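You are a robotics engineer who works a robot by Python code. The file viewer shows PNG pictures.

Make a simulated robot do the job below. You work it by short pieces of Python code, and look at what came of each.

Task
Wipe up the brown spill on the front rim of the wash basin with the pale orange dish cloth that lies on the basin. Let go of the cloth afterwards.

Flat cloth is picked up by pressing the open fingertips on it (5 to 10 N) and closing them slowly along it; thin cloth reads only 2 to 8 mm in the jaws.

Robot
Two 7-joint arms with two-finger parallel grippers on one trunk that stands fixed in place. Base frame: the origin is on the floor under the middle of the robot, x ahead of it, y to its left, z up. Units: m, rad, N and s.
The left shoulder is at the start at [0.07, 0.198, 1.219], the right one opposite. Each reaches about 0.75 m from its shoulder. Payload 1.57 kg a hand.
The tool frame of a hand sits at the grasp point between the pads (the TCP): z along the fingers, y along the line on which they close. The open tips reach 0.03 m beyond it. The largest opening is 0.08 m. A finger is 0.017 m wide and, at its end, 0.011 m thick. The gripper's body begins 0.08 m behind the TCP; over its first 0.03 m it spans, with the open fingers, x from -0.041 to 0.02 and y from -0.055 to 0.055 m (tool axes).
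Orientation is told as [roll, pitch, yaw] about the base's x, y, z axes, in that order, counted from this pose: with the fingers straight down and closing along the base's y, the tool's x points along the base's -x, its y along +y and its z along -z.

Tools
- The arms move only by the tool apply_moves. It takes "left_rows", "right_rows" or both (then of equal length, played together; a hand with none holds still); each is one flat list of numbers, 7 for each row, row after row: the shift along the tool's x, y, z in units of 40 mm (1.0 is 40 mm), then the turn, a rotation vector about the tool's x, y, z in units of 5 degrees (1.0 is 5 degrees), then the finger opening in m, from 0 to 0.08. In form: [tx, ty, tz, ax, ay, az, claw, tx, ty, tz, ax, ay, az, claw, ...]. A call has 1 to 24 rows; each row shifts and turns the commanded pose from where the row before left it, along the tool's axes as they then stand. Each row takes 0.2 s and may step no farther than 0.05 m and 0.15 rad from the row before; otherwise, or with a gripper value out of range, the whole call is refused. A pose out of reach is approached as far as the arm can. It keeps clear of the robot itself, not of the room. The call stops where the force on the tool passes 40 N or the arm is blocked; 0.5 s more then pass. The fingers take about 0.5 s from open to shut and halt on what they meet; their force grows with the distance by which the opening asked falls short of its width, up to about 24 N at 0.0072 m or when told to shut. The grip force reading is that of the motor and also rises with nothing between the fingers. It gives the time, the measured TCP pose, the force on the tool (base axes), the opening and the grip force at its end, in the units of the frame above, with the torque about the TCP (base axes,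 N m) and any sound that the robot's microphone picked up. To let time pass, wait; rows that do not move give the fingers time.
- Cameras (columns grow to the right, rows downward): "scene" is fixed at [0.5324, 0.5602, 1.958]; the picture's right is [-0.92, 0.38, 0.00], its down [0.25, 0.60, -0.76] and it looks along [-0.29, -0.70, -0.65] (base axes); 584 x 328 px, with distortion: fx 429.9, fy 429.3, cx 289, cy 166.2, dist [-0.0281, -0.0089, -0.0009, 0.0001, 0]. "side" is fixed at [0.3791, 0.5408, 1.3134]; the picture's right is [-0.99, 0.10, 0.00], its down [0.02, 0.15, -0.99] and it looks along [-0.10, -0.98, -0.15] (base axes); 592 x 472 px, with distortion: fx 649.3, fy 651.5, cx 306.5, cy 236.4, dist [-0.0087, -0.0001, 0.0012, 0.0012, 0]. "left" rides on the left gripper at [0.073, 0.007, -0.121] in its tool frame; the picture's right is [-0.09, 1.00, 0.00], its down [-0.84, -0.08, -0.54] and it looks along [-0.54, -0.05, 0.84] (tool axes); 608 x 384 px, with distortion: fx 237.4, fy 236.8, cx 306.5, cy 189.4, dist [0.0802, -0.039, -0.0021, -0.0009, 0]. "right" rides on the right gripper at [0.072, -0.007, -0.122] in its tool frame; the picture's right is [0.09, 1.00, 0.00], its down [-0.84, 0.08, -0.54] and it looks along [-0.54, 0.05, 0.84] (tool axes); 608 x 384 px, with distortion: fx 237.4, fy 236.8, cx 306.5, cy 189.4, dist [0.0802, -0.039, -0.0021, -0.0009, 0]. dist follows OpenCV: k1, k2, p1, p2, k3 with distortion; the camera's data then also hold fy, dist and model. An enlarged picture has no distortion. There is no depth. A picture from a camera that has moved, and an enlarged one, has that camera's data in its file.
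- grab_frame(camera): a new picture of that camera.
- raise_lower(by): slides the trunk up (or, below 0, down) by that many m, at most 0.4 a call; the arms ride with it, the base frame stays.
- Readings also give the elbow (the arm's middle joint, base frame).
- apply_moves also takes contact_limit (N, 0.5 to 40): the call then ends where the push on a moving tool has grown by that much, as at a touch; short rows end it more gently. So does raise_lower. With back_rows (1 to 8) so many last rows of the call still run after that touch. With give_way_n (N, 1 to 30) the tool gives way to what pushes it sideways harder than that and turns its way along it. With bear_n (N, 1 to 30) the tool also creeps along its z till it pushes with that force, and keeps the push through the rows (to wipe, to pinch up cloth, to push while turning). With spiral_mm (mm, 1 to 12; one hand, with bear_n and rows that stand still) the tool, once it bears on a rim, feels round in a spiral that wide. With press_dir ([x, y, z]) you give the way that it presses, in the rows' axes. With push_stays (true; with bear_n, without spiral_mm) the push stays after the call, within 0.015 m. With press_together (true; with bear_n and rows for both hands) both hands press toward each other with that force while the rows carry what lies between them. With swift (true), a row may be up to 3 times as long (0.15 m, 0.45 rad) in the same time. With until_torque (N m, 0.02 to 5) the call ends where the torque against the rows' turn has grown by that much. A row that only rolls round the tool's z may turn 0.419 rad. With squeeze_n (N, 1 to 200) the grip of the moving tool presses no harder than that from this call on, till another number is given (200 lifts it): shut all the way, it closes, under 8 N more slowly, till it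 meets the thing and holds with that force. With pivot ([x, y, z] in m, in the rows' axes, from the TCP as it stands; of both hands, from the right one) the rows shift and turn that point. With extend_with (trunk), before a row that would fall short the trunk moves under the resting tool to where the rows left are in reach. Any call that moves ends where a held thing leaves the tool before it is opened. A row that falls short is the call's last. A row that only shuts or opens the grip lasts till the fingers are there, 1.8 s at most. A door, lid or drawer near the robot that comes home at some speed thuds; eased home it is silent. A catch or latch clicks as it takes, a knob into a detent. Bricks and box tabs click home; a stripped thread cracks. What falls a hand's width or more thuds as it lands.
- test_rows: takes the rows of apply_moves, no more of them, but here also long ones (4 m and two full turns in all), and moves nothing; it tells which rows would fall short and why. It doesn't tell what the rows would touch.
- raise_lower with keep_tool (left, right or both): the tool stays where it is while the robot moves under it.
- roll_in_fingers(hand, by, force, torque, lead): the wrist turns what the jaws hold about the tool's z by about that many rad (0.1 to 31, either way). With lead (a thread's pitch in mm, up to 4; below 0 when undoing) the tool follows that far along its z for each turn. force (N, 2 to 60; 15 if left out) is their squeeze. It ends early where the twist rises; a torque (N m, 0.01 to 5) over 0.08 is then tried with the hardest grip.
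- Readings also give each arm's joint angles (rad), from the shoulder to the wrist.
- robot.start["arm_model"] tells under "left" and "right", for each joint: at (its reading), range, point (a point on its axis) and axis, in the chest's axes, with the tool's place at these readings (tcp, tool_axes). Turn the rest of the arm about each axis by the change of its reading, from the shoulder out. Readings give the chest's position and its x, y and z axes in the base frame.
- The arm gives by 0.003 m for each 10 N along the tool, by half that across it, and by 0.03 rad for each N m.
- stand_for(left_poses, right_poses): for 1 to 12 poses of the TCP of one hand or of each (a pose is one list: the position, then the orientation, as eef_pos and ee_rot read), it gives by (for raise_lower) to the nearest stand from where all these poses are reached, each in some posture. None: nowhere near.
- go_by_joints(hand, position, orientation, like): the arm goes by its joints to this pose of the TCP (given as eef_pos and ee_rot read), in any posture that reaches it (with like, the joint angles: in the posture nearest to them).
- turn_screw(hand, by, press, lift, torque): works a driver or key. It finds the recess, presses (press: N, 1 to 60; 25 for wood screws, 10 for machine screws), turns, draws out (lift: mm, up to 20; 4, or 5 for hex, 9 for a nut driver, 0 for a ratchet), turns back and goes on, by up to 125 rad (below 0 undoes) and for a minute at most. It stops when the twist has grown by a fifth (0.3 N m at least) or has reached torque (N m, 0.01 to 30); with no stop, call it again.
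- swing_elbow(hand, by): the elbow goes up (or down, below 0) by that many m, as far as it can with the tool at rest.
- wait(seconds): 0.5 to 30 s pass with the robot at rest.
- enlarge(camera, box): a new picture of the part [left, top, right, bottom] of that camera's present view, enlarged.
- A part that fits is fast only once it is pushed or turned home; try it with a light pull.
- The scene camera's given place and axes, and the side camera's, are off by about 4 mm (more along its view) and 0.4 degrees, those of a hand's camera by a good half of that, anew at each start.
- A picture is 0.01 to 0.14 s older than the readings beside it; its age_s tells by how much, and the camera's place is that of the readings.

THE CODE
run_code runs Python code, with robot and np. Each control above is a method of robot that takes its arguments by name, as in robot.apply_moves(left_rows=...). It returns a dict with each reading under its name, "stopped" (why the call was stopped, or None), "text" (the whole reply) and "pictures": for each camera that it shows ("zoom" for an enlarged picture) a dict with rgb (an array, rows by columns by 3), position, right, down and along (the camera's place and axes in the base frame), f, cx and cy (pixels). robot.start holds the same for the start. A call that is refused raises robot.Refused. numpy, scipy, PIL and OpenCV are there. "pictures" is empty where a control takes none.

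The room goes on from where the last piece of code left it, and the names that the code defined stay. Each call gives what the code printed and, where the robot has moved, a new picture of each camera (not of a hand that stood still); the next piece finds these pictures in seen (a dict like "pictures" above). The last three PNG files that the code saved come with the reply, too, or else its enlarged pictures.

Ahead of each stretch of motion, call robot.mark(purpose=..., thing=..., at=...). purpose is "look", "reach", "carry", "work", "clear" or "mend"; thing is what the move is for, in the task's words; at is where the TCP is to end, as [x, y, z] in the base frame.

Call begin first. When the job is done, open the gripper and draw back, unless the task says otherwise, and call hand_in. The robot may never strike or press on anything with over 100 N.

Request:
begin()

```text
The code runs in /workdir/runs/start0.
t: 0.0
left_eef_pos: [0.3898, -0.0269, 1.2748]
left_ee_rot: [-0.001, 0.001, -0.001]
left_wrist_force: [0.0, 0.3, 0.9]
left_torque: [-0.01, 0.01, 0.02]
left_finger_gap: 0.0801
left_grasp_force: 0.0
left_joint angles: [2.155, 0.194, -1.319, 1.445, 2.14, -1.955, 1.44]
left_elbow: [0.2745, 0.2195, 1.3639]
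right_eef_pos: [0.2927, -0.3943, 1.3093]
right_ee_rot: [0.0, 0.0, 0.0]
right_wrist_force: [0.1, 0.0, 0.1]
right_torque: [-0.02, 0.03, -0.01]
right_finger_gap: 0.0798
right_grasp_force: 0.0
right_joint angles: [0.41, 2.257, 0.192, 1.735, 2.386, -2.009, 0.274]
right_elbow: [0.0293, -0.3885, 1.3756]
trunk travel left (down, up): [-0.792, 0.148]
chest position: [0.0024, 0.0006, 1.2209]
chest axes: [[1.0, -0.0002, -0.001], [0.0002, 1.0, 0.0008], [0.001, -0.0008, 1.0]]
at 0 s; pictures: scene, right, left, side
```

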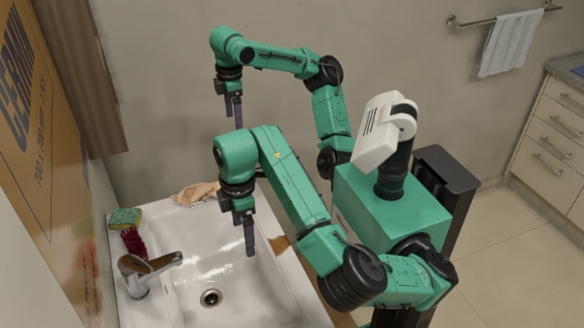

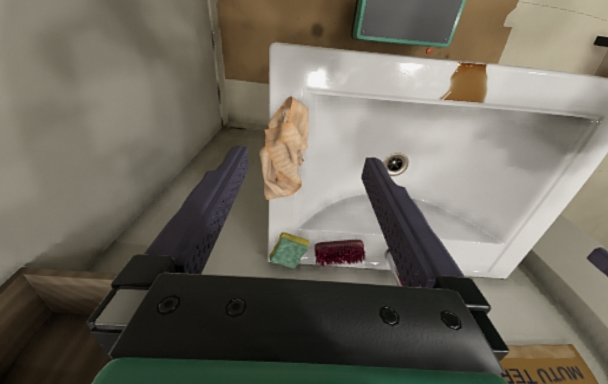

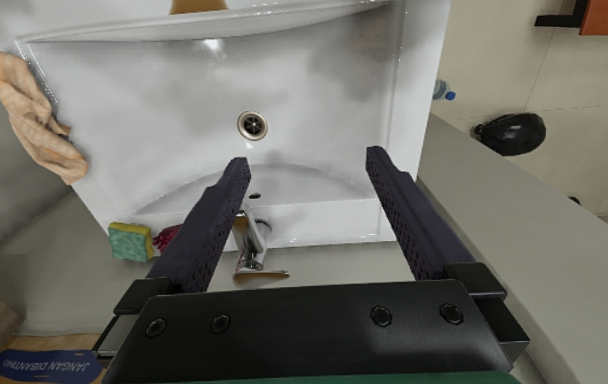

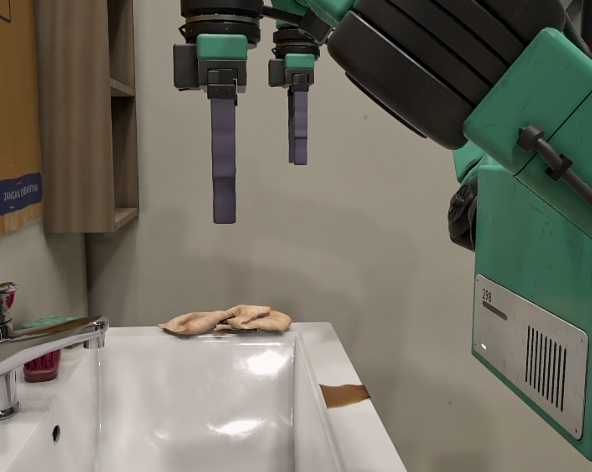

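```python
import cv2
from PIL import Image
S=robot.start
print(S.keys())
for k,p in S['pictures'].items():
    print(k,{a:b for a,b in p.items() if a!='rgb'})
def sv(p,n): Image.fromarray(p['rgb']).save(n)
z1=robot.enlarge(camera='right',box=[230,70,350,220])['pictures']['zoom']; sv(z1,'z1.png')
z2=robot.enlarge(camera='side',box=[140,270,400,430])['pictures']['zoom']; sv(z2,'z2.png')
z3=robot.enlarge(camera='right',box=[400,30,540,130])['pictures']['zoom']; sv(z3,'z3.png')
for z in (z1,z2,z3): print(z['rgb'].shape,{a:b for a,b in z.items() if a!='rgb'})
print(S['arm_model'])
```

```text
dict_keys(['stopped', 'text', 't', 'left_eef_pos', 'left_ee_rot', 'left_wrist_force', 'left_torque', 'left_finger_gap', 'left_grasp_force', 'left_joint angles', 'left_elbow', 'right_eef_pos', 'right_ee_rot', 'right_wrist_force', 'right_torque', 'right_finger_gap', 'right_grasp_force', 'right_joint angles', 'right_elbow', 'trunk travel left (down, up)', 'chest position', 'chest axes', 'pictures', 'arm_model'])
scene {'position': array([0.5324, 0.5602, 1.958 ]), 'right': array([-0.9233,  0.384 ,  0.    ]), 'down': array([ 0.2484,  0.5972, -0.7627]), 'along': array([-0.2929, -0.7042, -0.6467]), 'f': 429.9, 'cx': 289.0, 'cy': 166.2, 'fy': 429.3, 'dist': array([-0.0281, -0.0089, -0.0009,  0.0001,  0.    ]), 'model': 'radial', 'age_s': 0.026}
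right {'position': array([ 0.219 , -0.4011,  1.4295]), 'right': array([-0.0928,  0.9957, -0.0014]), 'down': array([0.8362, 0.0786, 0.5427]), 'along': array([ 0.5405,  0.0492, -0.8399]), 'f': 237.4, 'cx': 306.5, 'cy': 189.4, 'fy': 236.8, 'dist': array([ 0.0802, -0.039 , -0.0021, -0.0009,  0.    ]), 'model': 'radial', 'age_s': 0.051}
left {'position': array([ 0.3166, -0.0208,  1.3981]), 'right': array([0.0922, 0.9957, 0.0019]), 'down': array([ 0.8373, -0.0786,  0.541 ]), 'along': array([ 0.5388, -0.0483, -0.8411]), 'f': 237.4, 'cx': 306.5, 'cy': 189.4, 'fy': 236.8, 'dist': array([ 0.0802, -0.039 , -0.0021, -0.0009,  0.    ]), 'model': 'radial', 'age_s': 0.023}
side {'position': array([0.3791, 0.5408, 1.3134]), 'right': array([-0.9946,  0.104 ,  0.    ]), 'down': array([ 0.0152,  0.1455, -0.9892]), 'along': array([-0.1029, -0.9839, -0.1463]), 'f': 649.3, 'cx': 306.5, 'cy': 236.4, 'fy': 651.5, 'dist': array([-0.0087, -0.0001,  0.0012,  0.0012,  0.    ]), 'model': 'radial', 'age_s': 0.038}
(384, 608, 3) {'position': array([ 0.219 , -0.4011,  1.4295]), 'right': array([-0.0928,  0.9957, -0.0014]), 'down': array([0.8362, 0.0786, 0.5427]), 'along': array([ 0.5405,  0.0492, -0.8399]), 'f': 616.3, 'cx': 346.0, 'cy': 304.4, 'age_s': 0.051}
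(476, 592, 3) {'position': array([0.3791, 0.5408, 1.3134]), 'right': array([-0.9946,  0.104 ,  0.    ]), 'down': array([ 0.0152,  0.1455, -0.9892]), 'along': array([-0.1029, -0.9839, -0.1463]), 'f': 1476.7, 'cx': 379.3, 'cy': -19.6, 'age_s': 0.038}
(384, 608, 3) {'position': array([ 0.219 , -0.4011,  1.4295]), 'right': array([-0.0928,  0.9957, -0.0014]), 'down': array([0.8362, 0.0786, 0.5427]), 'along': array([ 0.5405,  0.0492, -0.8399]), 'f': 937.1, 'cx': -318.7, 'cy': 608.2, 'age_s': 0.051}
{'left': {'at': [2.15618, 0.19373, -1.31964, 1.44513, 2.13942, -1.95564, 1.44042], 'range': [[-1.15192, 2.96706], [-0.40143, 2.56563], [-2.56563, 2.56563], [0.03491, 2.51327], [-2.86234, 2.86234], [-2.00713, 2.00713], [-3.00197, 3.00197]], 'point': [[0.0687, 0.1345, -0.0014], [0.0687, 0.1993, -0.0015], [0.13, 0.2137, 0.0392], [0.2734, 0.2211, 0.1428], [0.3068, 0.1459, 0.1911], [0.387, -0.0248, 0.2641], [0.3871, -0.0249, 0.2091]], 'axis': [[0.0, -1.0, 0.0008], [-0.5534, 0.0006, 0.8329], [-0.8173, -0.1929, -0.5429], [0.5759, -0.2444, -0.7801], [-0.12, 0.9186, -0.3764], [-0.9915, -0.1299, -0.0009], [-0.0011, 0.001, 1.0]], 'slides': [False, False, False, False, False, False, False], 'tcp': [0.3873, -0.025, 0.0541], 'tool_axes': [[-1.0, 0.0001, -0.0011], [0.0001, 1.0, -0.001], [0.0011, -0.001, -1.0]]}, 'right': {'at': [0.41015, 2.25654, 0.19146, 1.73451, 2.38534, -2.0094, 0.27314], 'range': [[-1.15192, 2.96706], [-0.40143, 2.56563], [-2.56563, 2.56563], [0.03491, 2.51327], [-2.86234, 2.86234], [-2.00713, 2.00713], [-3.00197, 3.00197]], 'point': [[0.0687, -0.1326, -0.0012], [0.0687, -0.1974, -0.0011], [0.0498, -0.2554, 0.0424], [0.0288, -0.3873, 0.1587], [0.1052, -0.3856, 0.2158], [0.2896, -0.3933, 0.2985], [0.2897, -0.3934, 0.2435]], 'axis': [[0.0, -1.0, 0.0008], [-0.9166, -0.0003, -0.3998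], [-0.2532, -0.7735, 0.5811], [-0.4782, 0.6222, 0.6199], [0.871, 0.2453, 0.4256], [0.2704, -0.9627, 0.0014], [0.0014, -0.0011, -1.0]], 'slides': [False, False, False, False, False, False, False], 'tcp': [0.2899, -0.3935, 0.0885], 'tool_axes': [[-1.0, -0.0007, -0.0014], [-0.0006, 1.0, -0.0011], [0.0014, -0.0011, -1.0]]}}
at 0 s; pictures: z1.png, z2.png, z3.png
```

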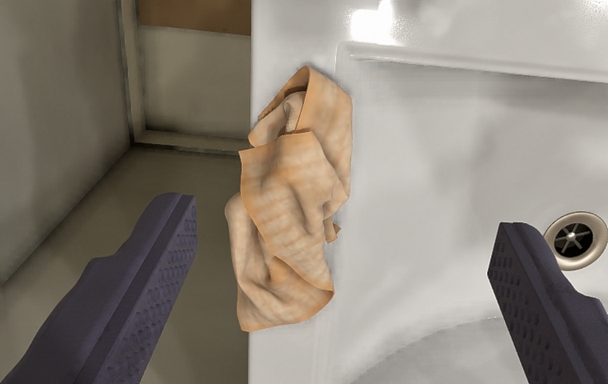

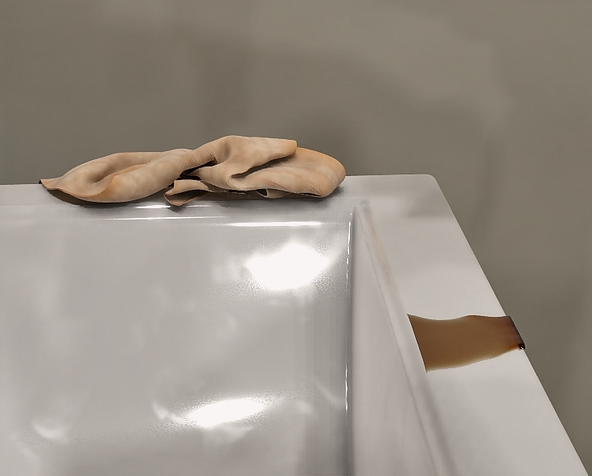

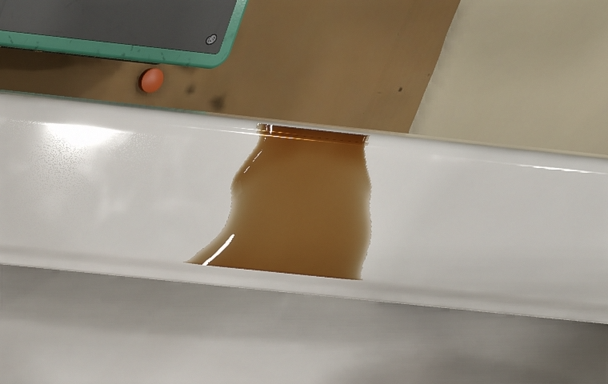

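```python
def ray(p,u,v):
    fy=p.get('fy',p['f'])
    if 'dist' in p:
        K=np.array([[p['f'],0,p['cx']],[0,fy,p['cy']],[0,0,1.]])
        x,y=cv2.undistortPoints(np.array([[[u,v]]],float),K,np.array(p['dist'],float))[0,0]
    else: x,y=(u-p['cx'])/p['f'],(v-p['cy'])/fy
    d=x*np.array(p['right'])+y*np.array(p['down'])+np.array(p['along'])
    return np.array(p['position']),d/np.linalg.norm(d)
def tri(*obs):
    A=np.zeros((3,3));b=np.zeros(3);R=[ray(*o) for o in obs]
    for o,d in R:
        M=np.eye(3)-np.outer(d,d);A+=M;b+=M@o
    X=np.linalg.solve(A,b)
    return X.round(4),[round(float(np.linalg.norm(np.cross(X-o,d))),4) for o,d in R]
def onz(p,u,v,z):
    o,d=ray(p,u,v);return (o+d*(z-o[2])/d[2]).round(4)
def proj(p,X):
    d=np.array(X)-p['position'];x=d@p['right']/(d@p['along']);y=d@p['down']/(d@p['along'])
    if 'dist' in p:
        k1,k2,p1,p2,k3=p['dist'];r=x*x+y*y;s=1+k1*r+k2*r*r
        x,y=x*s+2*p1*x*y+p2*(r+2*x*x),y*s+p1*(r+2*y*y)+2*p2*x*y
    return np.array([p['cx']+p['f']*x,p['cy']+p.get('fy',p['f'])*y]).round(1)
print('spill inner -y',tri((z2,408,314),(z3,186,262)))
print('spill inner +y',tri((z2,426,371),(z3,362,279)))
print('spill outer -y',tri((z2,510,316),(z3,258,124)))
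print('spill outer +y',tri((z2,525,347),(z3,368,135)))
print('cloth far tip',tri((z2,40,181),(z1,243,331)))
print('cloth flap corner',tri((z2,297,141),(z1,239,151)),tri((z2,297,141),(z1,312,130)))
P=S['pictures']
print('corner',tri((z2,432,175),(P['right'],271,43)))
print('drain',tri((P['left'],252,125),(P['right'],396,163),(P['scene'],211,298)))
z4=robot.enlarge(camera='scene',box=[150,160,320,280])['pictures']['zoom']; sv(z4,'z4.png')
z5=robot.enlarge(camera='left',box=[0,0,280,200])['pictures']['zoom']; sv(z5,'z5.png')
z6=robot.enlarge(camera='right',box=[250,20,608,290])['pictures']['zoom']; sv(z6,'z6.png')
```

```text
spill inner -y (array([ 0.2883, -0.1874,  1.0297]), [0.0004, 0.0004])
spill inner +y (array([ 0.2885, -0.1129,  1.0303]), [0.0001, 0.0001])
spill outer -y (array([ 0.2365, -0.1793,  1.0296]), [0.0008, 0.0008])
spill outer +y (array([ 0.2368, -0.1364,  1.0303]), [0.0002, 0.0002])
cloth far tip (array([ 0.5083, -0.4567,  1.0302]), [0.0003, 0.0003])
cloth flap corner (array([ 0.3415, -0.4539,  1.0579]), [0.0098, 0.0098]) (array([ 0.3334, -0.4115,  1.0648]), [0.0009, 0.0009])
corner (array([ 0.2376, -0.4503,  1.028 ]), [0.0008, 0.0008])
drain (array([ 0.4705, -0.1534,  0.8867]), [0.0024, 0.002, 0.0044])
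at 0 s; pictures: z4.png, z5.png, z6.png
```

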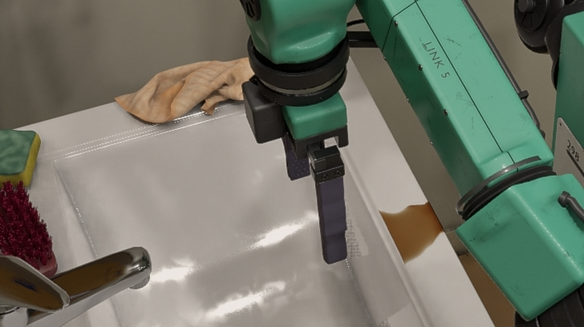

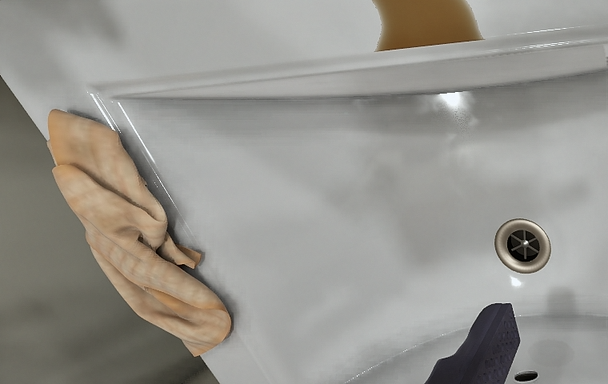

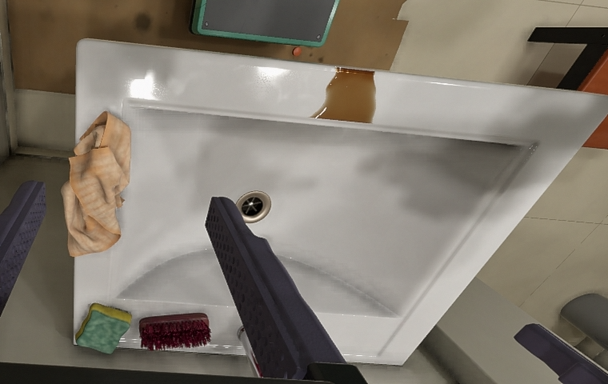

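```python
def ortho(p,z,x0,x1,y0,y1,res=0.0005,grid=0.02):
    xs=np.arange(x0,x1,res);ys=np.arange(y0,y1,res)
    Y,X=np.meshgrid(ys,xs)
    D=np.stack([X,Y,np.full_like(X,z)],-1)-p['position']
    a=D@p['along'];x=D@p['right']/a;y=D@p['down']/a
    if 'dist' in p:
        k1,k2,p1,p2,k3=p['dist'];r=x*x+y*y;s=1+k1*r+k2*r*r
        x,y=x*s+2*p1*x*y+p2*(r+2*x*x),y*s+p1*(r+2*y*y)+2*p2*x*y
    im=cv2.remap(np.ascontiguousarray(p['rgb']),(p['cx']+p['f']*x).astype('f4'),(p['cy']+p.get('fy',p['f'])*y).astype('f4'),cv2.INTER_LINEAR)
    if grid:
        ov=im.copy()
        for gx in np.arange(np.ceil(x0/grid)*grid,x1,grid):
            r=int((gx-x0)/res);cv2.line(ov,(0,r),(im.shape[1],r),(0,0,255),1);cv2.putText(im,'%.2f'%gx,(0,r),0,0.35,(255,0,0));cv2.putText(ov,'%.2f'%gx,(0,r),0,0.35,(255,0,0))
        for gy in np.arange(np.ceil(y0/grid)*grid,y1,grid):
            c=int((gy-y0)/res);cv2.line(ov,(c,0),(c,im.shape[0]),(0,0,255),1);cv2.putText(im,'%d'%round(gy*100),(c,10),0,0.35,(255,0,0));cv2.putText(ov,'%d'%round(gy*100),(c,10),0,0.35,(255,0,0))
        im=cv2.addWeighted(im,0.75,ov,0.25,0)
    return im
Image.fromarray(ortho(z1,1.045,0.22,0.54,-0.52,-0.3)).save('o1.png')
Image.fromarray(ortho(z6,1.03,0.2,0.54,-0.48,0.16,res=0.0007)).save('o2.png')
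z7=robot.enlarge(camera='side',box=[150,280,300,350])['pictures']['zoom']; sv(z7,'z7.png')
print({a:b for a,b in z7.items() if a!='rgb'})
```

```text
{'position': array([0.3791, 0.5408, 1.3134]), 'right': array([-0.9946,  0.104 ,  0.    ]), 'down': array([ 0.0152,  0.1455, -0.9892]), 'along': array([-0.1029, -0.9839, -0.1463]), 'f': 2560.2, 'cx': 617.7, 'cy': -70.9, 'age_s': 0.038}
at 0 s; pictures: o1.png, o2.png, z7.png
```

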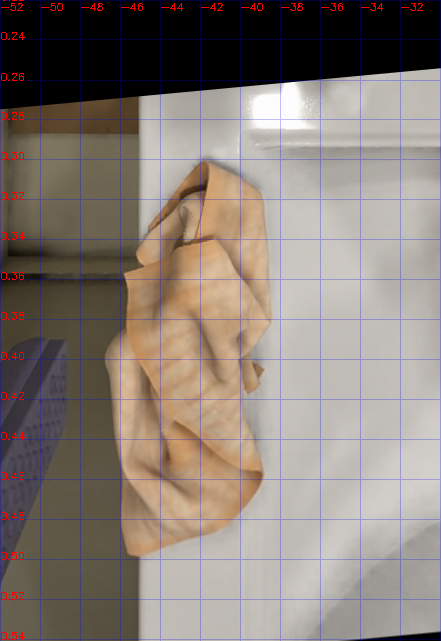

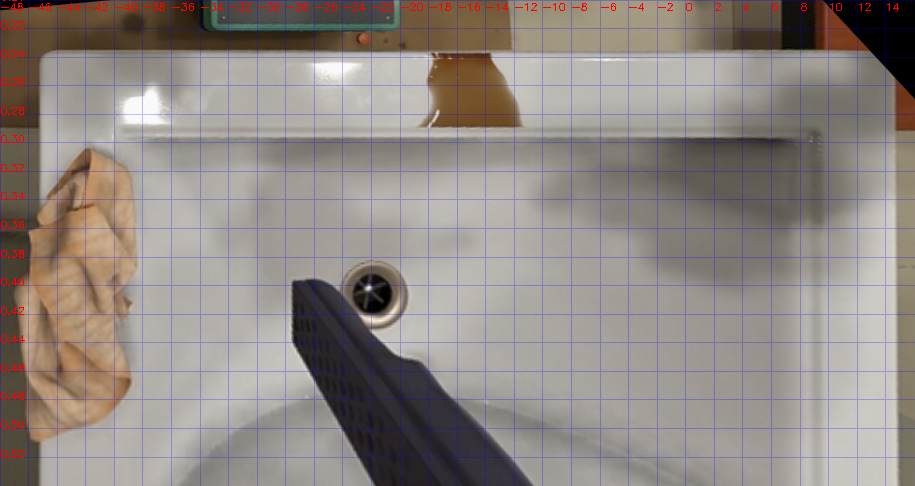

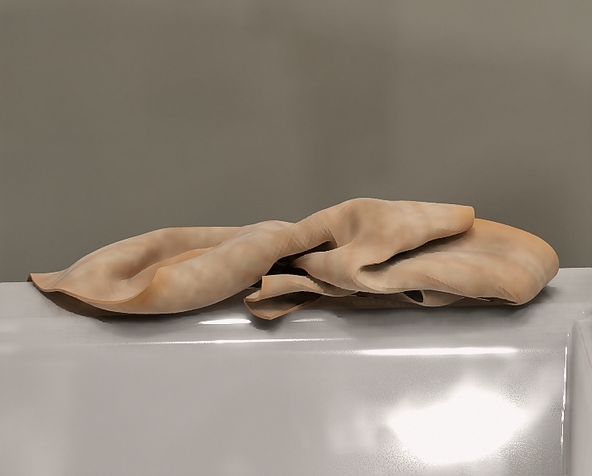

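```python
from scipy.spatial.transform import Rotation as Ro, Slerp
R0=np.diag([-1.,1,-1])
def Rm(rpy): return Ro.from_euler('xyz',rpy).as_matrix()@R0
def rows_from(p,R,poses):
    out=[];p=np.array(p,float)
    for q,Q,g in poses:
        out+=list(R.T@(np.array(q)-p)/0.04)+list(Ro.from_matrix(R.T@Q).as_rotvec()/np.radians(5))+[g]
        p=np.array(q,float);R=Q
    return [float(v) for v in out]
print('wall/floor',onz(P['right'],225,125,0),onz(P['right'],212,10,0))
print('cabinet',tri((P['side'],115,231),(P['scene'],126,149)), tri((P['side'],138,210),(P['right'],22,272)))
p0=np.array(S['right_eef_pos']);Rr=Rm(S['right_ee_rot'])
for yw in (np.pi/2,-np.pi/2):
    poses=[([0.40,-0.425,1.14],Rm([0,0,yw]),0.08),([0.40,-0.425,1.062],Rm([0,0,yw]),0.08),([0.40,-0.425,1.18],Rm([0,0,yw]),0.0),
       ([0.262,-0.32,1.17],Rm([0,0,0]),0),([0.262,-0.23,1.065],Rm([0,0,0]),0),([0.262,-0.15,1.065],Rm([0,0,0]),0),([0.262,-0.04,1.065],Rm([0,0,0]),0)]
    print(yw,robot.test_rows(right_rows=rows_from(p0,Rr,poses))['text'])
    print(robot.stand_for(right_poses=[[0.4,-0.425,1.062,0,0,yw],[0.262,-0.23,1.065,0,0,0],[0.262,-0.15,1.065,0,0,0],[0.262,-0.04,1.065,0,0,0]])['text'])
```

```text
wall/floor [ 0.7245 -0.8488  0.    ] [ 0.1819 -0.8511  0.    ]
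cabinet (array([ 0.592 , -0.5725,  1.1612]), [0.0037, 0.0037]) (array([ 0.5876, -0.8266,  1.1708]), [0.0001, 0.0001])
1.5707963267948966 right hand would fall short: row 5, 6, 7 (row 5: joint 2, 4 at its end (1 is at the shoulder); short by 0.103 m and 0.0 rad; another posture of the arm reaches the last pose; with extend_with the robot looks for a place from which the rows are in reach)
by: 0.0
-1.5707963267948966 right hand would fall short: row 5, 6, 7 (row 5: joint 2, 4 at its end (1 is at the shoulder); short by 0.103 m and 0.0 rad; another posture of the arm reaches the last pose; with extend_with the robot looks for a place from which the rows are in reach)
by: 0.0
at 0 s; pictures: scene, side
```

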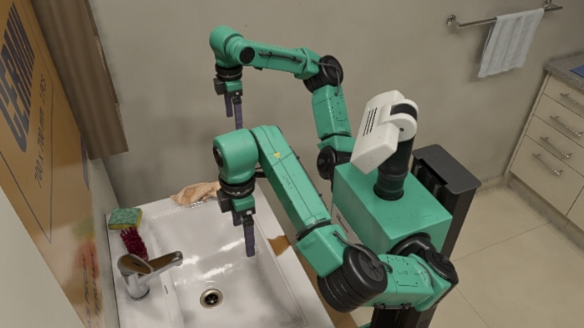

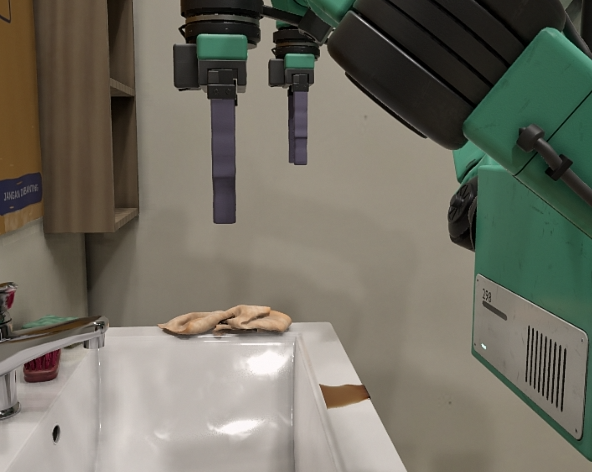

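```python
from scipy.optimize import least_squares
AM=S['arm_model'];chest0=np.array(S['chest position'])
def fk(q,hand='right',dz=0):
    m=AM[hand];R=np.eye(3);t=np.zeros(3);pts=[]
    for i in range(7):
        a=np.array(m['axis'][i]);a/=np.linalg.norm(a);c=np.array(m['point'][i])
        pts.append(R@c+t+chest0+[0,0,dz])
        Ri=Ro.from_rotvec(a*(q[i]-m['at'][i])).as_matrix()
        t=t+R@(c-Ri@c);R=R@Ri
    return R@np.array(m['tcp'])+t+chest0+[0,0,dz],R@np.array(m['tool_axes']).T,np.array(pts)
def ik(p,R,q0,hand='right',dz=0,w=1e-3):
    rg=np.array(AM[hand]['range']);q0=np.clip(q0,rg[:,0]+1e-3,rg[:,1]-1e-3)
    def f(q):
        a,B,_=fk(q,hand,dz);return np.r_[a-p,0.2*Ro.from_matrix(B@R.T).as_rotvec(),w*(q-q0)]
    s=least_squares(f,q0,bounds=(rg[:,0],rg[:,1]),max_nfev=60)
    return s.x,np.linalg.norm(s.fun[:6])
rng=np.random.default_rng(0);rg=np.array(AM['right']['range'])
for dz in (0,0.1,-0.1):
  print('dz',dz);L=[]
  for k in range(14):
    q,e=ik(np.array([0.262,-0.17,1.065]),Rm([0,0,0]),rng.uniform(rg[:,0],rg[:,1]),dz=dz)
    if e<0.002: L.append((q.round(2).tolist(),fk(q,dz=dz)[2][3].round(3).tolist()))
  for l in sorted(L): print(l)
```

```text
dz 0
([-0.76, 1.84, 0.96, 2.4, -1.3, 1.55, -2.1], [0.144, -0.431, 1.274])
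([1.18, 1.27, -0.94, 2.4, -1.45, 1.83, -2.04], [0.165, -0.429, 1.2])
dz 0.1
([0.85, 1.31, -1.01, 2.41, -1.8, 1.6, -2.09], [0.146, -0.432, 1.274])
dz -0.1
([0.22, 2.32, 0.24, 2.28, -0.71, 1.42, -2.49], [0.06, -0.375, 1.297])
([1.66, 1.16, -1.06, 2.22, -1.15, 2.01, -1.98], [0.192, -0.416, 1.144])
at 0 s; pictures: none, as the robot has not moved
```

```python
def circle(p,R,dz,qs):
    out=[]
    for q0 in qs:
        q,e=ik(np.array(p),R,np.array(q0),dz=dz)
        out.append((q.round(2).tolist(),round(e,4),fk(q,dz=dz)[2][3].round(3).tolist()))
    return out
qs0=np.array(S['right_joint angles'])
for dz in (0.14,0.07,0,-0.07,-0.14):
    print('dz',dz);q=qs0.copy();prev=p0
    for tgt in ([0.40,-0.425,1.062],[0.38,-0.42,1.18],[0.262,-0.32,1.15],[0.262,-0.24,1.065],[0.262,-0.15,1.065],[0.262,-0.04,1.065]):
        for s in np.linspace(0,1,6)[1:]:
            q,e=ik(prev+(np.array(tgt)-prev)*s,Rm([0,0,0]),q,dz=dz)
        prev=np.array(tgt);print(tgt,q.round(2),round(e,4),fk(q,dz=dz)[2][3].round(3))
for rpy in ([0,0,0],[0,0.15,0],[0,0.3,0],[0.3,0,0],[0.5,0,0],[-0.3,0,0]):
    yw=-np.pi/2
    poses=[([0.40,-0.425,1.14],Rm([0,0,yw]),0.08),([0.40,-0.425,1.062],Rm([0,0,yw]),0.08),([0.40,-0.425,1.16],Rm([0,0,yw]),0.0),
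       ([0.262,-0.32,1.13],Rm(rpy),0)]+[([0.262,y,1.065],Rm(rpy),0) for y in np.arange(-0.27,-0.03,0.03)]
    print(rpy,robot.test_rows(right_rows=rows_from(p0,Rr,poses))['text'])
```

```text
dz 0.14
[0.4, -0.425, 1.062] [ 0.22  1.42 -0.42  1.86  1.37 -1.43  0.35] 0.0 [ 0.107 -0.442  1.318]
[0.38, -0.42, 1.18] [ 0.35  1.75 -0.34  2.01  1.73 -1.51  0.37] 0.0 [ 0.084 -0.444  1.402]
[0.262, -0.32, 1.15] [ 0.1   2.57 -0.39  2.51  2.32 -0.78  0.3 ] 0.0241 [ 0.076 -0.342  1.565]
[0.262, -0.24, 1.065] [-0.52  2.57 -0.03  2.51  1.93 -0.51  0.9 ] 0.0409 [ 0.199 -0.333  1.528]
[0.262, -0.15, 1.065] [-0.84  2.57  0.48  2.51  1.68 -0.77  1.48] 0.0418 [ 0.249 -0.322  1.486]
[0.262, -0.04, 1.065] [-1.15  2.57  0.89  2.51  1.5  -0.96  1.82] 0.0268 [ 0.28  -0.315  1.434]
dz 0.07
[0.4, -0.425, 1.062] [ 0.27  1.51 -0.3   1.91  1.51 -1.57  0.36] 0.0 [ 0.103 -0.446  1.274]
[0.38, -0.42, 1.18] [ 0.46  1.56 -0.11  1.95  1.69 -1.89  0.4 ] 0.0 [ 0.099 -0.447  1.296]
[0.262, -0.32, 1.15] [ 0.42  2.57 -0.34  2.51  2.43 -1.09  0.3 ] 0.0148 [ 0.011 -0.34   1.487]
[0.262, -0.24, 1.065] [-0.18  2.57  0.01  2.51  2.37 -0.78  0.6 ] 0.0448 [ 0.136 -0.332  1.491]
[0.262, -0.15, 1.065] [-0.5   2.57  0.56  2.51  2.23 -0.89  1.16] 0.0471 [ 0.196 -0.32   1.47 ]
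[0.262, -0.04, 1.065] [-1.15  2.57  1.22  2.51  1.77 -1.23  1.83] 0.0179 [ 0.279 -0.311  1.372]
dz 0
[0.4, -0.425, 1.062] [-0.07  1.95  0.02  1.88  1.91 -1.41  0.3 ] 0.0 [ 0.105 -0.429  1.31 ]
[0.38, -0.42, 1.18] [ 0.1   2.07  0.14  1.79  2.12 -1.68  0.26] 0.0 [ 0.087 -0.414  1.346]
[0.262, -0.32, 1.15] [ 0.8   2.31 -0.29  2.49  2.37 -1.53  0.49] 0.0 [-0.026 -0.387  1.352]
[0.262, -0.24, 1.065] [ 0.14  2.57  0.06  2.51  2.57 -1.05  0.54] 0.0359 [ 0.069 -0.331  1.432]
[0.262, -0.15, 1.065] [-0.15  2.57  0.6   2.51  2.58 -1.05  0.99] 0.0354 [ 0.126 -0.32   1.432]
[0.262, -0.04, 1.065] [-0.77  2.57  1.28  2.51  2.17 -1.18  1.7 ] 0.0091 [ 0.232 -0.311  1.376]
dz -0.07
[0.4, -0.425, 1.062] [-0.04  2.11  0.08  1.78  2.11 -1.5   0.23] 0.0 [ 0.104 -0.41   1.279]
[0.38, -0.42, 1.18] [ 0.01  2.26  0.25  1.57  2.27 -1.78  0.16] 0.0 [ 0.096 -0.386  1.314]
[0.262, -0.32, 1.15] [ 0.72  2.31 -0.05  2.28  2.51 -1.73  0.48] 0.0 [-0.019 -0.382  1.294]
[0.262, -0.24, 1.065] [ 0.44  2.57  0.12  2.51  2.69 -1.26  0.54] 0.0124 [ 0.005 -0.33   1.353]
[0.262, -0.15, 1.065] [ 0.2   2.57  0.6   2.51  2.8  -1.19  0.89] 0.0085 [ 0.051 -0.32   1.368]
[0.262, -0.04, 1.065] [-0.42  2.57  1.27  2.42  2.53 -1.22  1.5 ] 0.0 [ 0.171 -0.311  1.351]
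dz -0.14
[0.4, -0.425, 1.062] [-0.06  2.38  0.07  1.59  2.38 -1.54  0.07] 0.0 [ 0.11  -0.368  1.26 ]
[0.38, -0.42, 1.18] [-0.09  2.51  0.23  1.23  2.47 -1.88 -0.02] 0.0 [ 0.117 -0.339  1.282]
[0.262, -0.32, 1.15] [ 0.57  2.57  0.07  2.    2.7  -1.79  0.29] 0.0 [-0.019 -0.331  1.272]
[0.262, -0.24, 1.065] [ 0.56  2.57  0.2   2.38  2.79 -1.48  0.53] 0.0 [-0.019 -0.328  1.274]
[0.262, -0.15, 1.065] [ 0.29  2.5   0.66  2.36  2.86 -1.43  0.89] 0.0 [ 0.032 -0.332  1.288]
[0.262, -0.04, 1.065] [-0.31  2.57  1.32  2.22  2.7  -1.43  1.4 ] 0.0 [ 0.146 -0.31   1.291]
[0, 0, 0] right hand would fall short: row 5, 6, 7, 8, 9, 10, 11, 12, 13 (row 5: joint 2, 4 at its end (1 is at the shoulder); short by 0.08 m and 0.0 rad; another posture of the arm reaches the last pose; with extend_with the robot looks for a place from which the rows are in reach)
[0, 0.15, 0] right hand would fall short: row 5, 6, 7, 8, 9, 10, 11, 12, 13 (row 5: joint 2, 4 at its end (1 is at the shoulder); short by 0.036 m and 0.0 rad; another posture of the arm reaches the last pose; with extend_with the robot looks for a place from which the rows are in reach)
[0, 0.3, 0] every row is in reach
[0.3, 0, 0] right hand would fall short: row 5, 6, 7, 8, 9, 10, 11, 12, 13 (row 5: joint 2, 4 at its end (1 is at the shoulder); short by 0.019 m and 0.0 rad; another posture of the arm reaches the last pose; with extend_with the robot looks for a place from which the rows are in reach)
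[0.5, 0, 0] right hand would fall short: row 7, 8, 9, 10, 11, 12, 13 (row 7: joint 4, 5 at its end (1 is at the shoulder); short by 0.029 m and 0.0 rad; another posture of the arm reaches the last pose; with extend_with the robot looks for a place from which the rows are in reach)
[-0.3, 0, 0] right hand would fall short: row 4, 5, 6, 7, 8, 9, 10, 11, 12, 13 (row 4: joint 2, 4 at its end (1 is at the shoulder); short by 0.028 m and 0.244 rad; another posture of the arm reaches the last pose; with extend_with the robot looks for a place from which the rows are in reach)
at 0 s; pictures: scene, side
```

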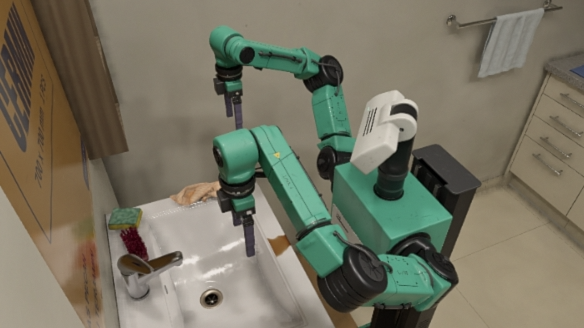

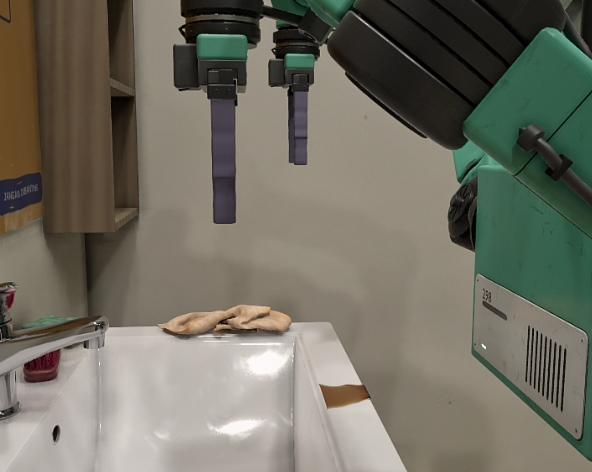

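```python
for yw in (-np.pi/2,np.pi/2):
  for rpy in ([0,0.2,0],[0,0.25,0],[0.15,0.15,0],[0.15,0.2,0],[0.25,0.1,0],[0.25,0.15,0],[0.2,0.2,0]):
    poses=[([0.40,-0.425,1.14],Rm([0,0,yw]),0.08),([0.40,-0.425,1.062],Rm([0,0,yw]),0.08),([0.40,-0.425,1.16],Rm([0,0,yw]),0.0),
       ([0.262,-0.32,1.13],Rm(rpy),0)]+[([0.265,y,1.065],Rm(rpy),0) for y in list(np.arange(-0.27,-0.05,0.03))+list(np.arange(-0.09,-0.28,-0.03))]
    print(round(yw,2),rpy,robot.test_rows(right_rows=rows_from(p0,Rr,poses))['text'][:170])
for tgt,yw in (([0.40,-0.425,1.14],-np.pi/2),([0.262,-0.22,1.065],0),([0.262,-0.08,1.065],0)):
    print(tgt);L=[]
    for k in range(40):
        q0=rng.uniform(rg[:,0],rg[:,1]);q0[4]=1.8;q0[5]=-1.6;q0[3]=2.1;q0[6]=0.5
        q,e=ik(np.array(tgt),Rm([0,0,yw]),q0,w=1e-4)
        if e<0.001: L.append((round(fk(q)[2][3][2],3),q.round(2).tolist(),fk(q)[2][3].round(3).tolist()))
    for l in sorted(L)[::2]: print('  ',l)
```

```text
-1.57 [0, 0.2, 0] right hand would fall short: row 5, 6, 7, 8, 9, 10, 15, 16, 17, 18, 19 (row 5: joint 2, 4 at its end (1 is at the shoulder); short by 0.007 m and 0.0 rad; another posture
-1.57 [0, 0.25, 0] every row is in reach
-1.57 [0.15, 0.15, 0] right hand would fall short: row 6, 7, 8, 9, 10, 11, 12, 13, 14, 15, 16, 17, 18 (row 6: joint 2, 4 at its end (1 is at the shoulder); short by 0.021 m and 0.0 rad; anothe
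-1.57 [0.15, 0.2, 0] right hand would fall short: row 8, 9, 10, 14, 15, 16, 17 (row 8: joint 2, 4 at its end (1 is at the shoulder); short by 0.032 m and 0.0 rad; another posture of the arm r
-1.57 [0.25, 0.1, 0] right hand would fall short: row 6, 7, 8, 9, 10, 11, 12, 13, 14, 15, 16, 17, 18 (row 6: joint 2, 4 at its end (1 is at the shoulder); short by 0.018 m and 0.0 rad; anothe
-1.57 [0.25, 0.15, 0] right hand would fall short: row 7, 8, 9, 10, 11, 12, 13, 14, 15, 16, 17 (row 7: joint 2, 4 at its end (1 is at the shoulder); short by 0.017 m and 0.0 rad; another postu
-1.57 [0.2, 0.2, 0] right hand would fall short: row 8, 9, 10, 14, 15, 16 (row 8: joint 2, 4 at its end (1 is at the shoulder); short by 0.011 m and 0.0 rad; another posture of the arm reach
1.57 [0, 0.2, 0] right hand would fall short: row 5, 6, 7, 8, 9, 10, 15, 16, 17, 18, 19 (row 5: joint 2, 4 at its end (1 is at the shoulder); short by 0.007 m and 0.0 rad; another posture
1.57 [0, 0.25, 0] every row is in reach
1.57 [0.15, 0.15, 0] right hand would fall short: row 6, 7, 8, 9, 10, 11, 12, 13, 14, 15, 16, 17, 18 (row 6: joint 2, 4 at its end (1 is at the shoulder); short by 0.021 m and 0.0 rad; anothe
1.57 [0.15, 0.2, 0] right hand would fall short: row 8, 9, 10, 14, 15, 16, 17 (row 8: joint 2, 4 at its end (1 is at the shoulder); short by 0.032 m and 0.0 rad; another posture of the arm r
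1.57 [0.25, 0.1, 0] right hand would fall short: row 6, 7, 8, 9, 10, 11, 12, 13, 14, 15, 16, 17, 18 (row 6: joint 2, 4 at its end (1 is at the shoulder); short by 0.018 m and 0.0 rad; anothe
1.57 [0.25, 0.15, 0] right hand would fall short: row 7, 8, 9, 10, 11, 12, 13, 14, 15, 16, 17 (row 7: joint 2, 4 at its end (1 is at the shoulder); short by 0.017 m and 0.0 rad; another postu
1.57 [0.2, 0.2, 0] right hand would fall short: row 8, 9, 10, 14, 15, 16 (row 8: joint 2, 4 at its end (1 is at the shoulder); short by 0.011 m and 0.0 rad; another posture of the arm reach
[0.4, -0.425, 1.14]
   (np.float64(1.227), [1.43, 1.44, -0.99, 1.8, 1.66, -2.01, 1.95], [0.129, -0.441, 1.227])
   (np.float64(1.227), [1.43, 1.44, -0.99, 1.8, 1.66, -2.01, 1.95], [0.129, -0.441, 1.227])
   (np.float64(1.228), [1.44, 1.44, -1.0, 1.8, 1.66, -2.01, 1.95], [0.129, -0.441, 1.228])
   (np.float64(1.234), [1.67, 1.45, -1.25, 1.8, 1.69, -1.98, 1.95], [0.126, -0.442, 1.234])
   (np.float64(1.239), [1.86, 1.45, -1.46, 1.8, 1.7, -1.96, 1.94], [0.124, -0.442, 1.239])
   (np.float64(1.242), [1.99, 1.45, -1.59, 1.8, 1.71, -1.94, 1.94], [0.123, -0.442, 1.242])
   (np.float64(1.247), [2.15, 1.45, -1.77, 1.8, 1.73, -1.93, 1.94], [0.121, -0.442, 1.247])
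   (np.float64(1.256), [-0.67, 1.71, 1.03, 1.8, 1.76, -1.89, 1.93], [0.118, -0.441, 1.256])
   (np.float64(1.26), [2.56, 1.43, -2.21, 1.8, 1.77, -1.87, 1.93], [0.117, -0.441, 1.26])
   (np.float64(1.263), [-0.51, 1.73, 0.84, 1.8, 1.79, -1.86, 1.93], [0.116, -0.44, 1.263])
   (np.float64(1.269), [-0.39, 1.75, 0.71, 1.8, 1.81, -1.83, 1.92], [0.114, -0.439, 1.269])
   (np.float64(1.291), [-0.17, 1.83, 0.42, 1.79, 1.88, -1.75, 1.9], [0.109, -0.435, 1.291])
   (np.float64(1.293), [-0.16, 1.84, 0.41, 1.79, 1.89, -1.74, 1.89], [0.108, -0.434, 1.293])
   (np.float64(1.332), [-0.05, 2.02, 0.18, 1.78, 2.04, -1.59, 1.83], [0.103, -0.42, 1.332])
   (np.float64(1.335), [-0.04, 2.04, 0.16, 1.78, 2.05, -1.58, 1.83], [0.103, -0.418, 1.335])
   (np.float64(1.364), [-0.04, 2.19, 0.05, 1.76, 2.18, -1.46, 1.76], [0.105, -0.4, 1.364])
   (np.float64(1.385), [-0.06, 2.3, -0.01, 1.75, 2.29, -1.38, 1.7], [0.109, -0.383, 1.385])
   (np.float64(1.421), [-0.14, 2.57, -0.15, 1.7, 2.57, -1.24, 1.51], [0.128, -0.336, 1.421])
[0.262, -0.22, 1.065]
[0.262, -0.08, 1.065]
at 0 s; pictures: scene, side
```

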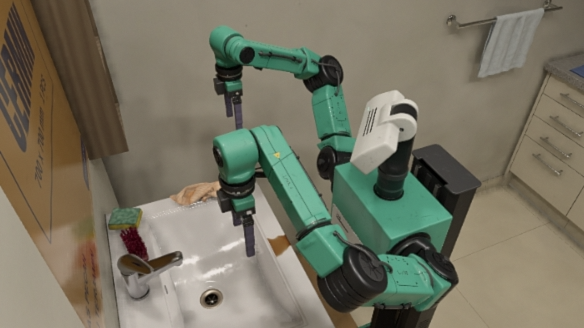

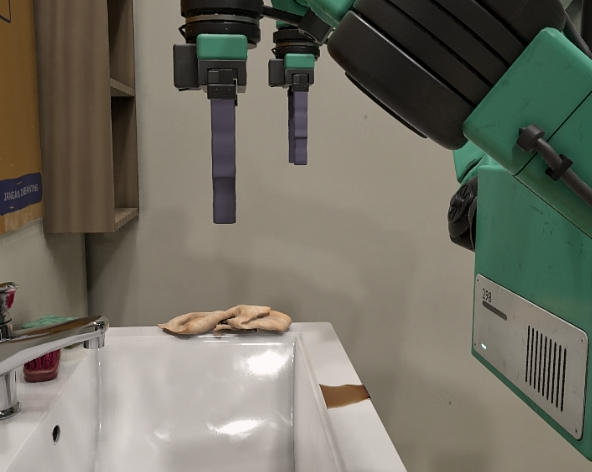

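```python
def prof(n,a=0.2):
    t=(np.arange(n)+0.5)/n;v=np.minimum(1,np.minimum(t,1-t)/a);return np.cumsum(v)/v.sum()
def path(pts,Ra,Rb,n,g,a=0.2):
    # Bezier through control points, even in arc length
    from math import comb
    pts=np.array(pts,float);m=len(pts)-1;t=np.linspace(0,1,200)[:,None]
    C=sum(comb(m,i)*t**i*(1-t)**(m-i)*pts[i] for i in range(m+1))
    L=np.r_[0,np.cumsum(np.linalg.norm(np.diff(C,axis=0),axis=1))]+1e-12*np.arange(200);L/=L[-1]
    sl=Slerp([0,1],Ro.from_matrix([Ra,Rb]))
    return [(np.array([np.interp(s,L,C[:,k]) for k in range(3)]),sl(min(s,1)).as_matrix(),g) for s in prof(n,a)]
pl=np.array(S['left_eef_pos']);Rl=Rm(S['left_ee_rot'])
Rg=Rm([0,0,-np.pi/2])
rr=rows_from(p0,Rr,path([p0,[0.395,-0.425,1.23],[0.395,-0.425,1.125]],Rr,Rg,14,0.08))
lr=rows_from(pl,Rl,path([pl,[0.35,0.10,1.275]],Rl,Rl,14,0.08))
t=robot.test_rows(left_rows=lr,right_rows=rr)['text'];print(t)
if 'short' not in t:
    robot.mark(purpose='reach',thing='pale orange dish cloth',at=[0.395,-0.425,1.065])
    r=robot.apply_moves(left_rows=lr,right_rows=rr);print(r['text'])
    za=robot.enlarge(camera='side',box=[140,230,320,360])['pictures']['zoom']; sv(za,'za.png')
    zb=robot.enlarge(camera='right',box=[130,20,490,250])['pictures']['zoom']; sv(zb,'zb.png')
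    Image.fromarray(ortho(zb,1.045,0.26,0.54,-0.52,-0.33)).save('o1.png')
```

```text
every row is in reach
t: 4.0
left_eef_pos: [0.3479, 0.0992, 1.2736]
left_ee_rot: [0.001, 0.001, -0.001]
left_wrist_force: [0.1, -0.1, 0.4]
left_torque: [-0.01, -0.01, 0.0]
left_finger_gap: 0.0801
left_grasp_force: 0.0
left_joint angles: [2.356, 0.705, -1.47, 1.876, 2.368, -1.92, 1.351]
left_elbow: [0.2148, 0.3388, 1.3658]
right_eef_pos: [0.3951, -0.4258, 1.1233]
right_ee_rot: [0.002, -0.004, -1.572]
right_wrist_force: [0.1, 0.4, -0.5]
right_torque: [-0.01, -0.03, 0.0]
right_finger_gap: 0.0798
right_grasp_force: 0.1
right_joint angles: [-0.026, 2.276, -0.052, 1.81, 2.246, -1.349, 1.724]
right_elbow: [0.1015, -0.3937, 1.3772]
left joints allow a turn about the tool's z of: [4.363, -1.92]
right joints allow a turn about the tool's z of: [1.396, -4.887]
trunk travel left (down, up): [-0.792, 0.148]
chest position: [0.0018, -0.0007, 1.22]
chest axes: [[1.0, 0.0, -0.001], [0.0, 1.0, 0.0004], [0.001, -0.0004, 1.0]]
at 4 s; pictures: scene, right, left, side, za.png, zb.png, o1.png
```

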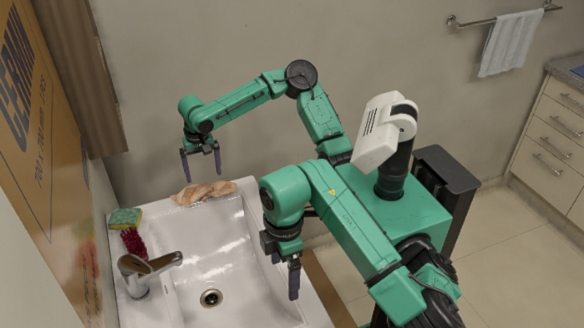

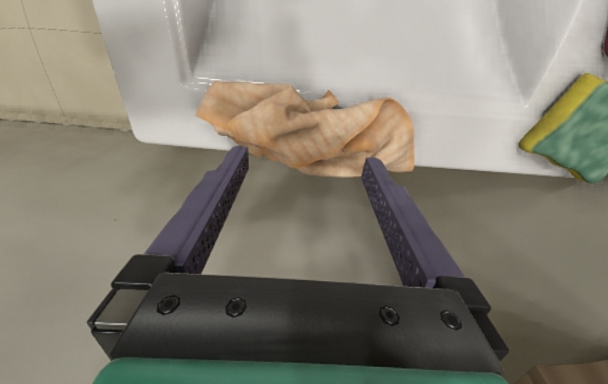

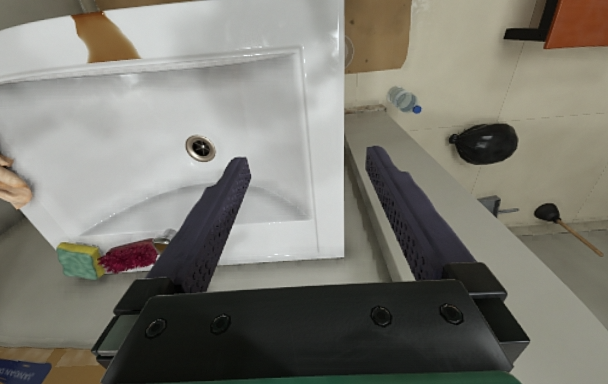

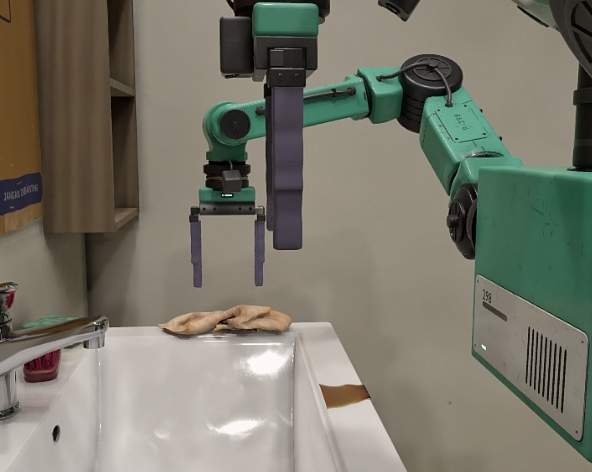

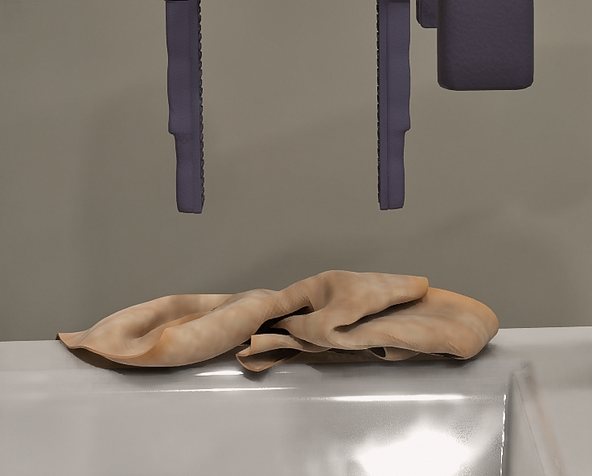

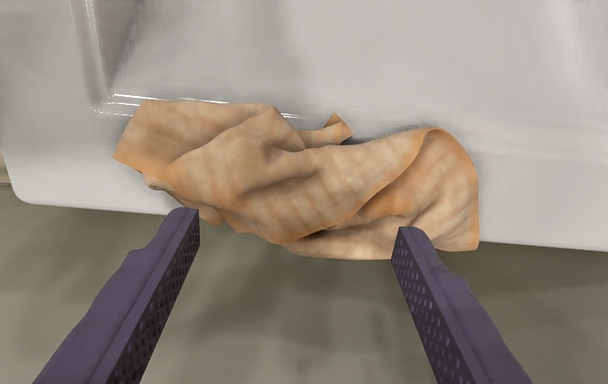

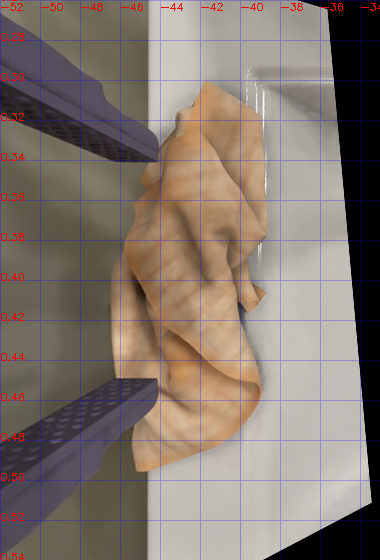

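```python
def brief(r):
    print({k:r[k] for k in ('t','stopped','right_eef_pos','right_ee_rot','right_wrist_force','right_torque','right_finger_gap','right_grasp_force','right_joint angles')})
robot.mark(purpose='reach',thing='pale orange dish cloth',at=[0.395,-0.425,1.065])
r=robot.apply_moves(right_rows=[0,0,0.068/0.04/14,0,0,0,0.08]*14,contact_limit=5);brief(r)
if r['right_eef_pos'][2]<1.085:
    rows=[]
    for g in list(np.linspace(0.08,0,13)[1:])+[0]: rows+=[0,0,0,0,0,0,float(g)]
    r=robot.apply_moves(right_rows=rows,bear_n=6);print(r['text'])
za=robot.enlarge(camera='side',box=[140,230,320,360])['pictures']['zoom']; sv(za,'za.png')
zb=robot.enlarge(camera='scene',box=[150,140,260,230])['pictures']['zoom']; sv(zb,'zb.png')
```

```text
{'t': 7.3, 'stopped': "stopped in row 14 (right hand): the force on the tool changed by as much as was asked; the commanded pose now lies on the row's line, as far along as the tool got", 'right_eef_pos': [0.394, -0.4257, 1.0654], 'right_ee_rot': [0.0, -0.004, -1.573], 'right_wrist_force': [0.8, 1.1, 1.9], 'right_torque': [-0.01, 0.11, 0.03], 'right_finger_gap': 0.0798, 'right_grasp_force': 0.0, 'right_joint angles': [-0.096, 2.232, -0.117, 1.892, 2.162, -1.192, 1.77]}
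t: 10.8
left_eef_pos: [0.3463, 0.102, 1.2738]
left_ee_rot: [-0.001, 0.001, -0.001]
left_wrist_force: [-0.7, -0.1, 0.6]
left_mean force: [0.06, 0.16, -0.08]
left_torque: [0.03, 0.03, 0.0]
left_finger_gap: 0.0801
left_grasp_force: 0.1
left_joint angles: [2.354, 0.707, -1.47, 1.88, 2.368, -1.918, 1.353]
left_elbow: [0.217, 0.338, 1.3663]
right_eef_pos: [0.3945, -0.4236, 1.0655]
right_ee_rot: [0.001, -0.003, -1.569]
right_wrist_force: [-1.1, 0.3, 7.3]
right_mean force: [-0.62, -0.04, 6.13]
right_torque: [-0.03, -0.01, -0.02]
right_finger_gap: 0.0099
right_grasp_force: 24.0
right_joint angles: [-0.093, 2.227, -0.117, 1.892, 2.157, -1.192, 1.77]
right_elbow: [0.1127, -0.3988, 1.3682]
right joints allow a turn about the tool's z of: [1.396, -4.887]
trunk travel left (down, up): [-0.791, 0.149]
chest position: [0.0005, 0.001, 1.2195]
chest axes: [[1.0, 0.0, -0.0003], [0.0, 1.0, -0.0005], [0.0003, 0.0005, 1.0]]
at 11 s; pictures: scene, right, side, za.png, zb.png
```

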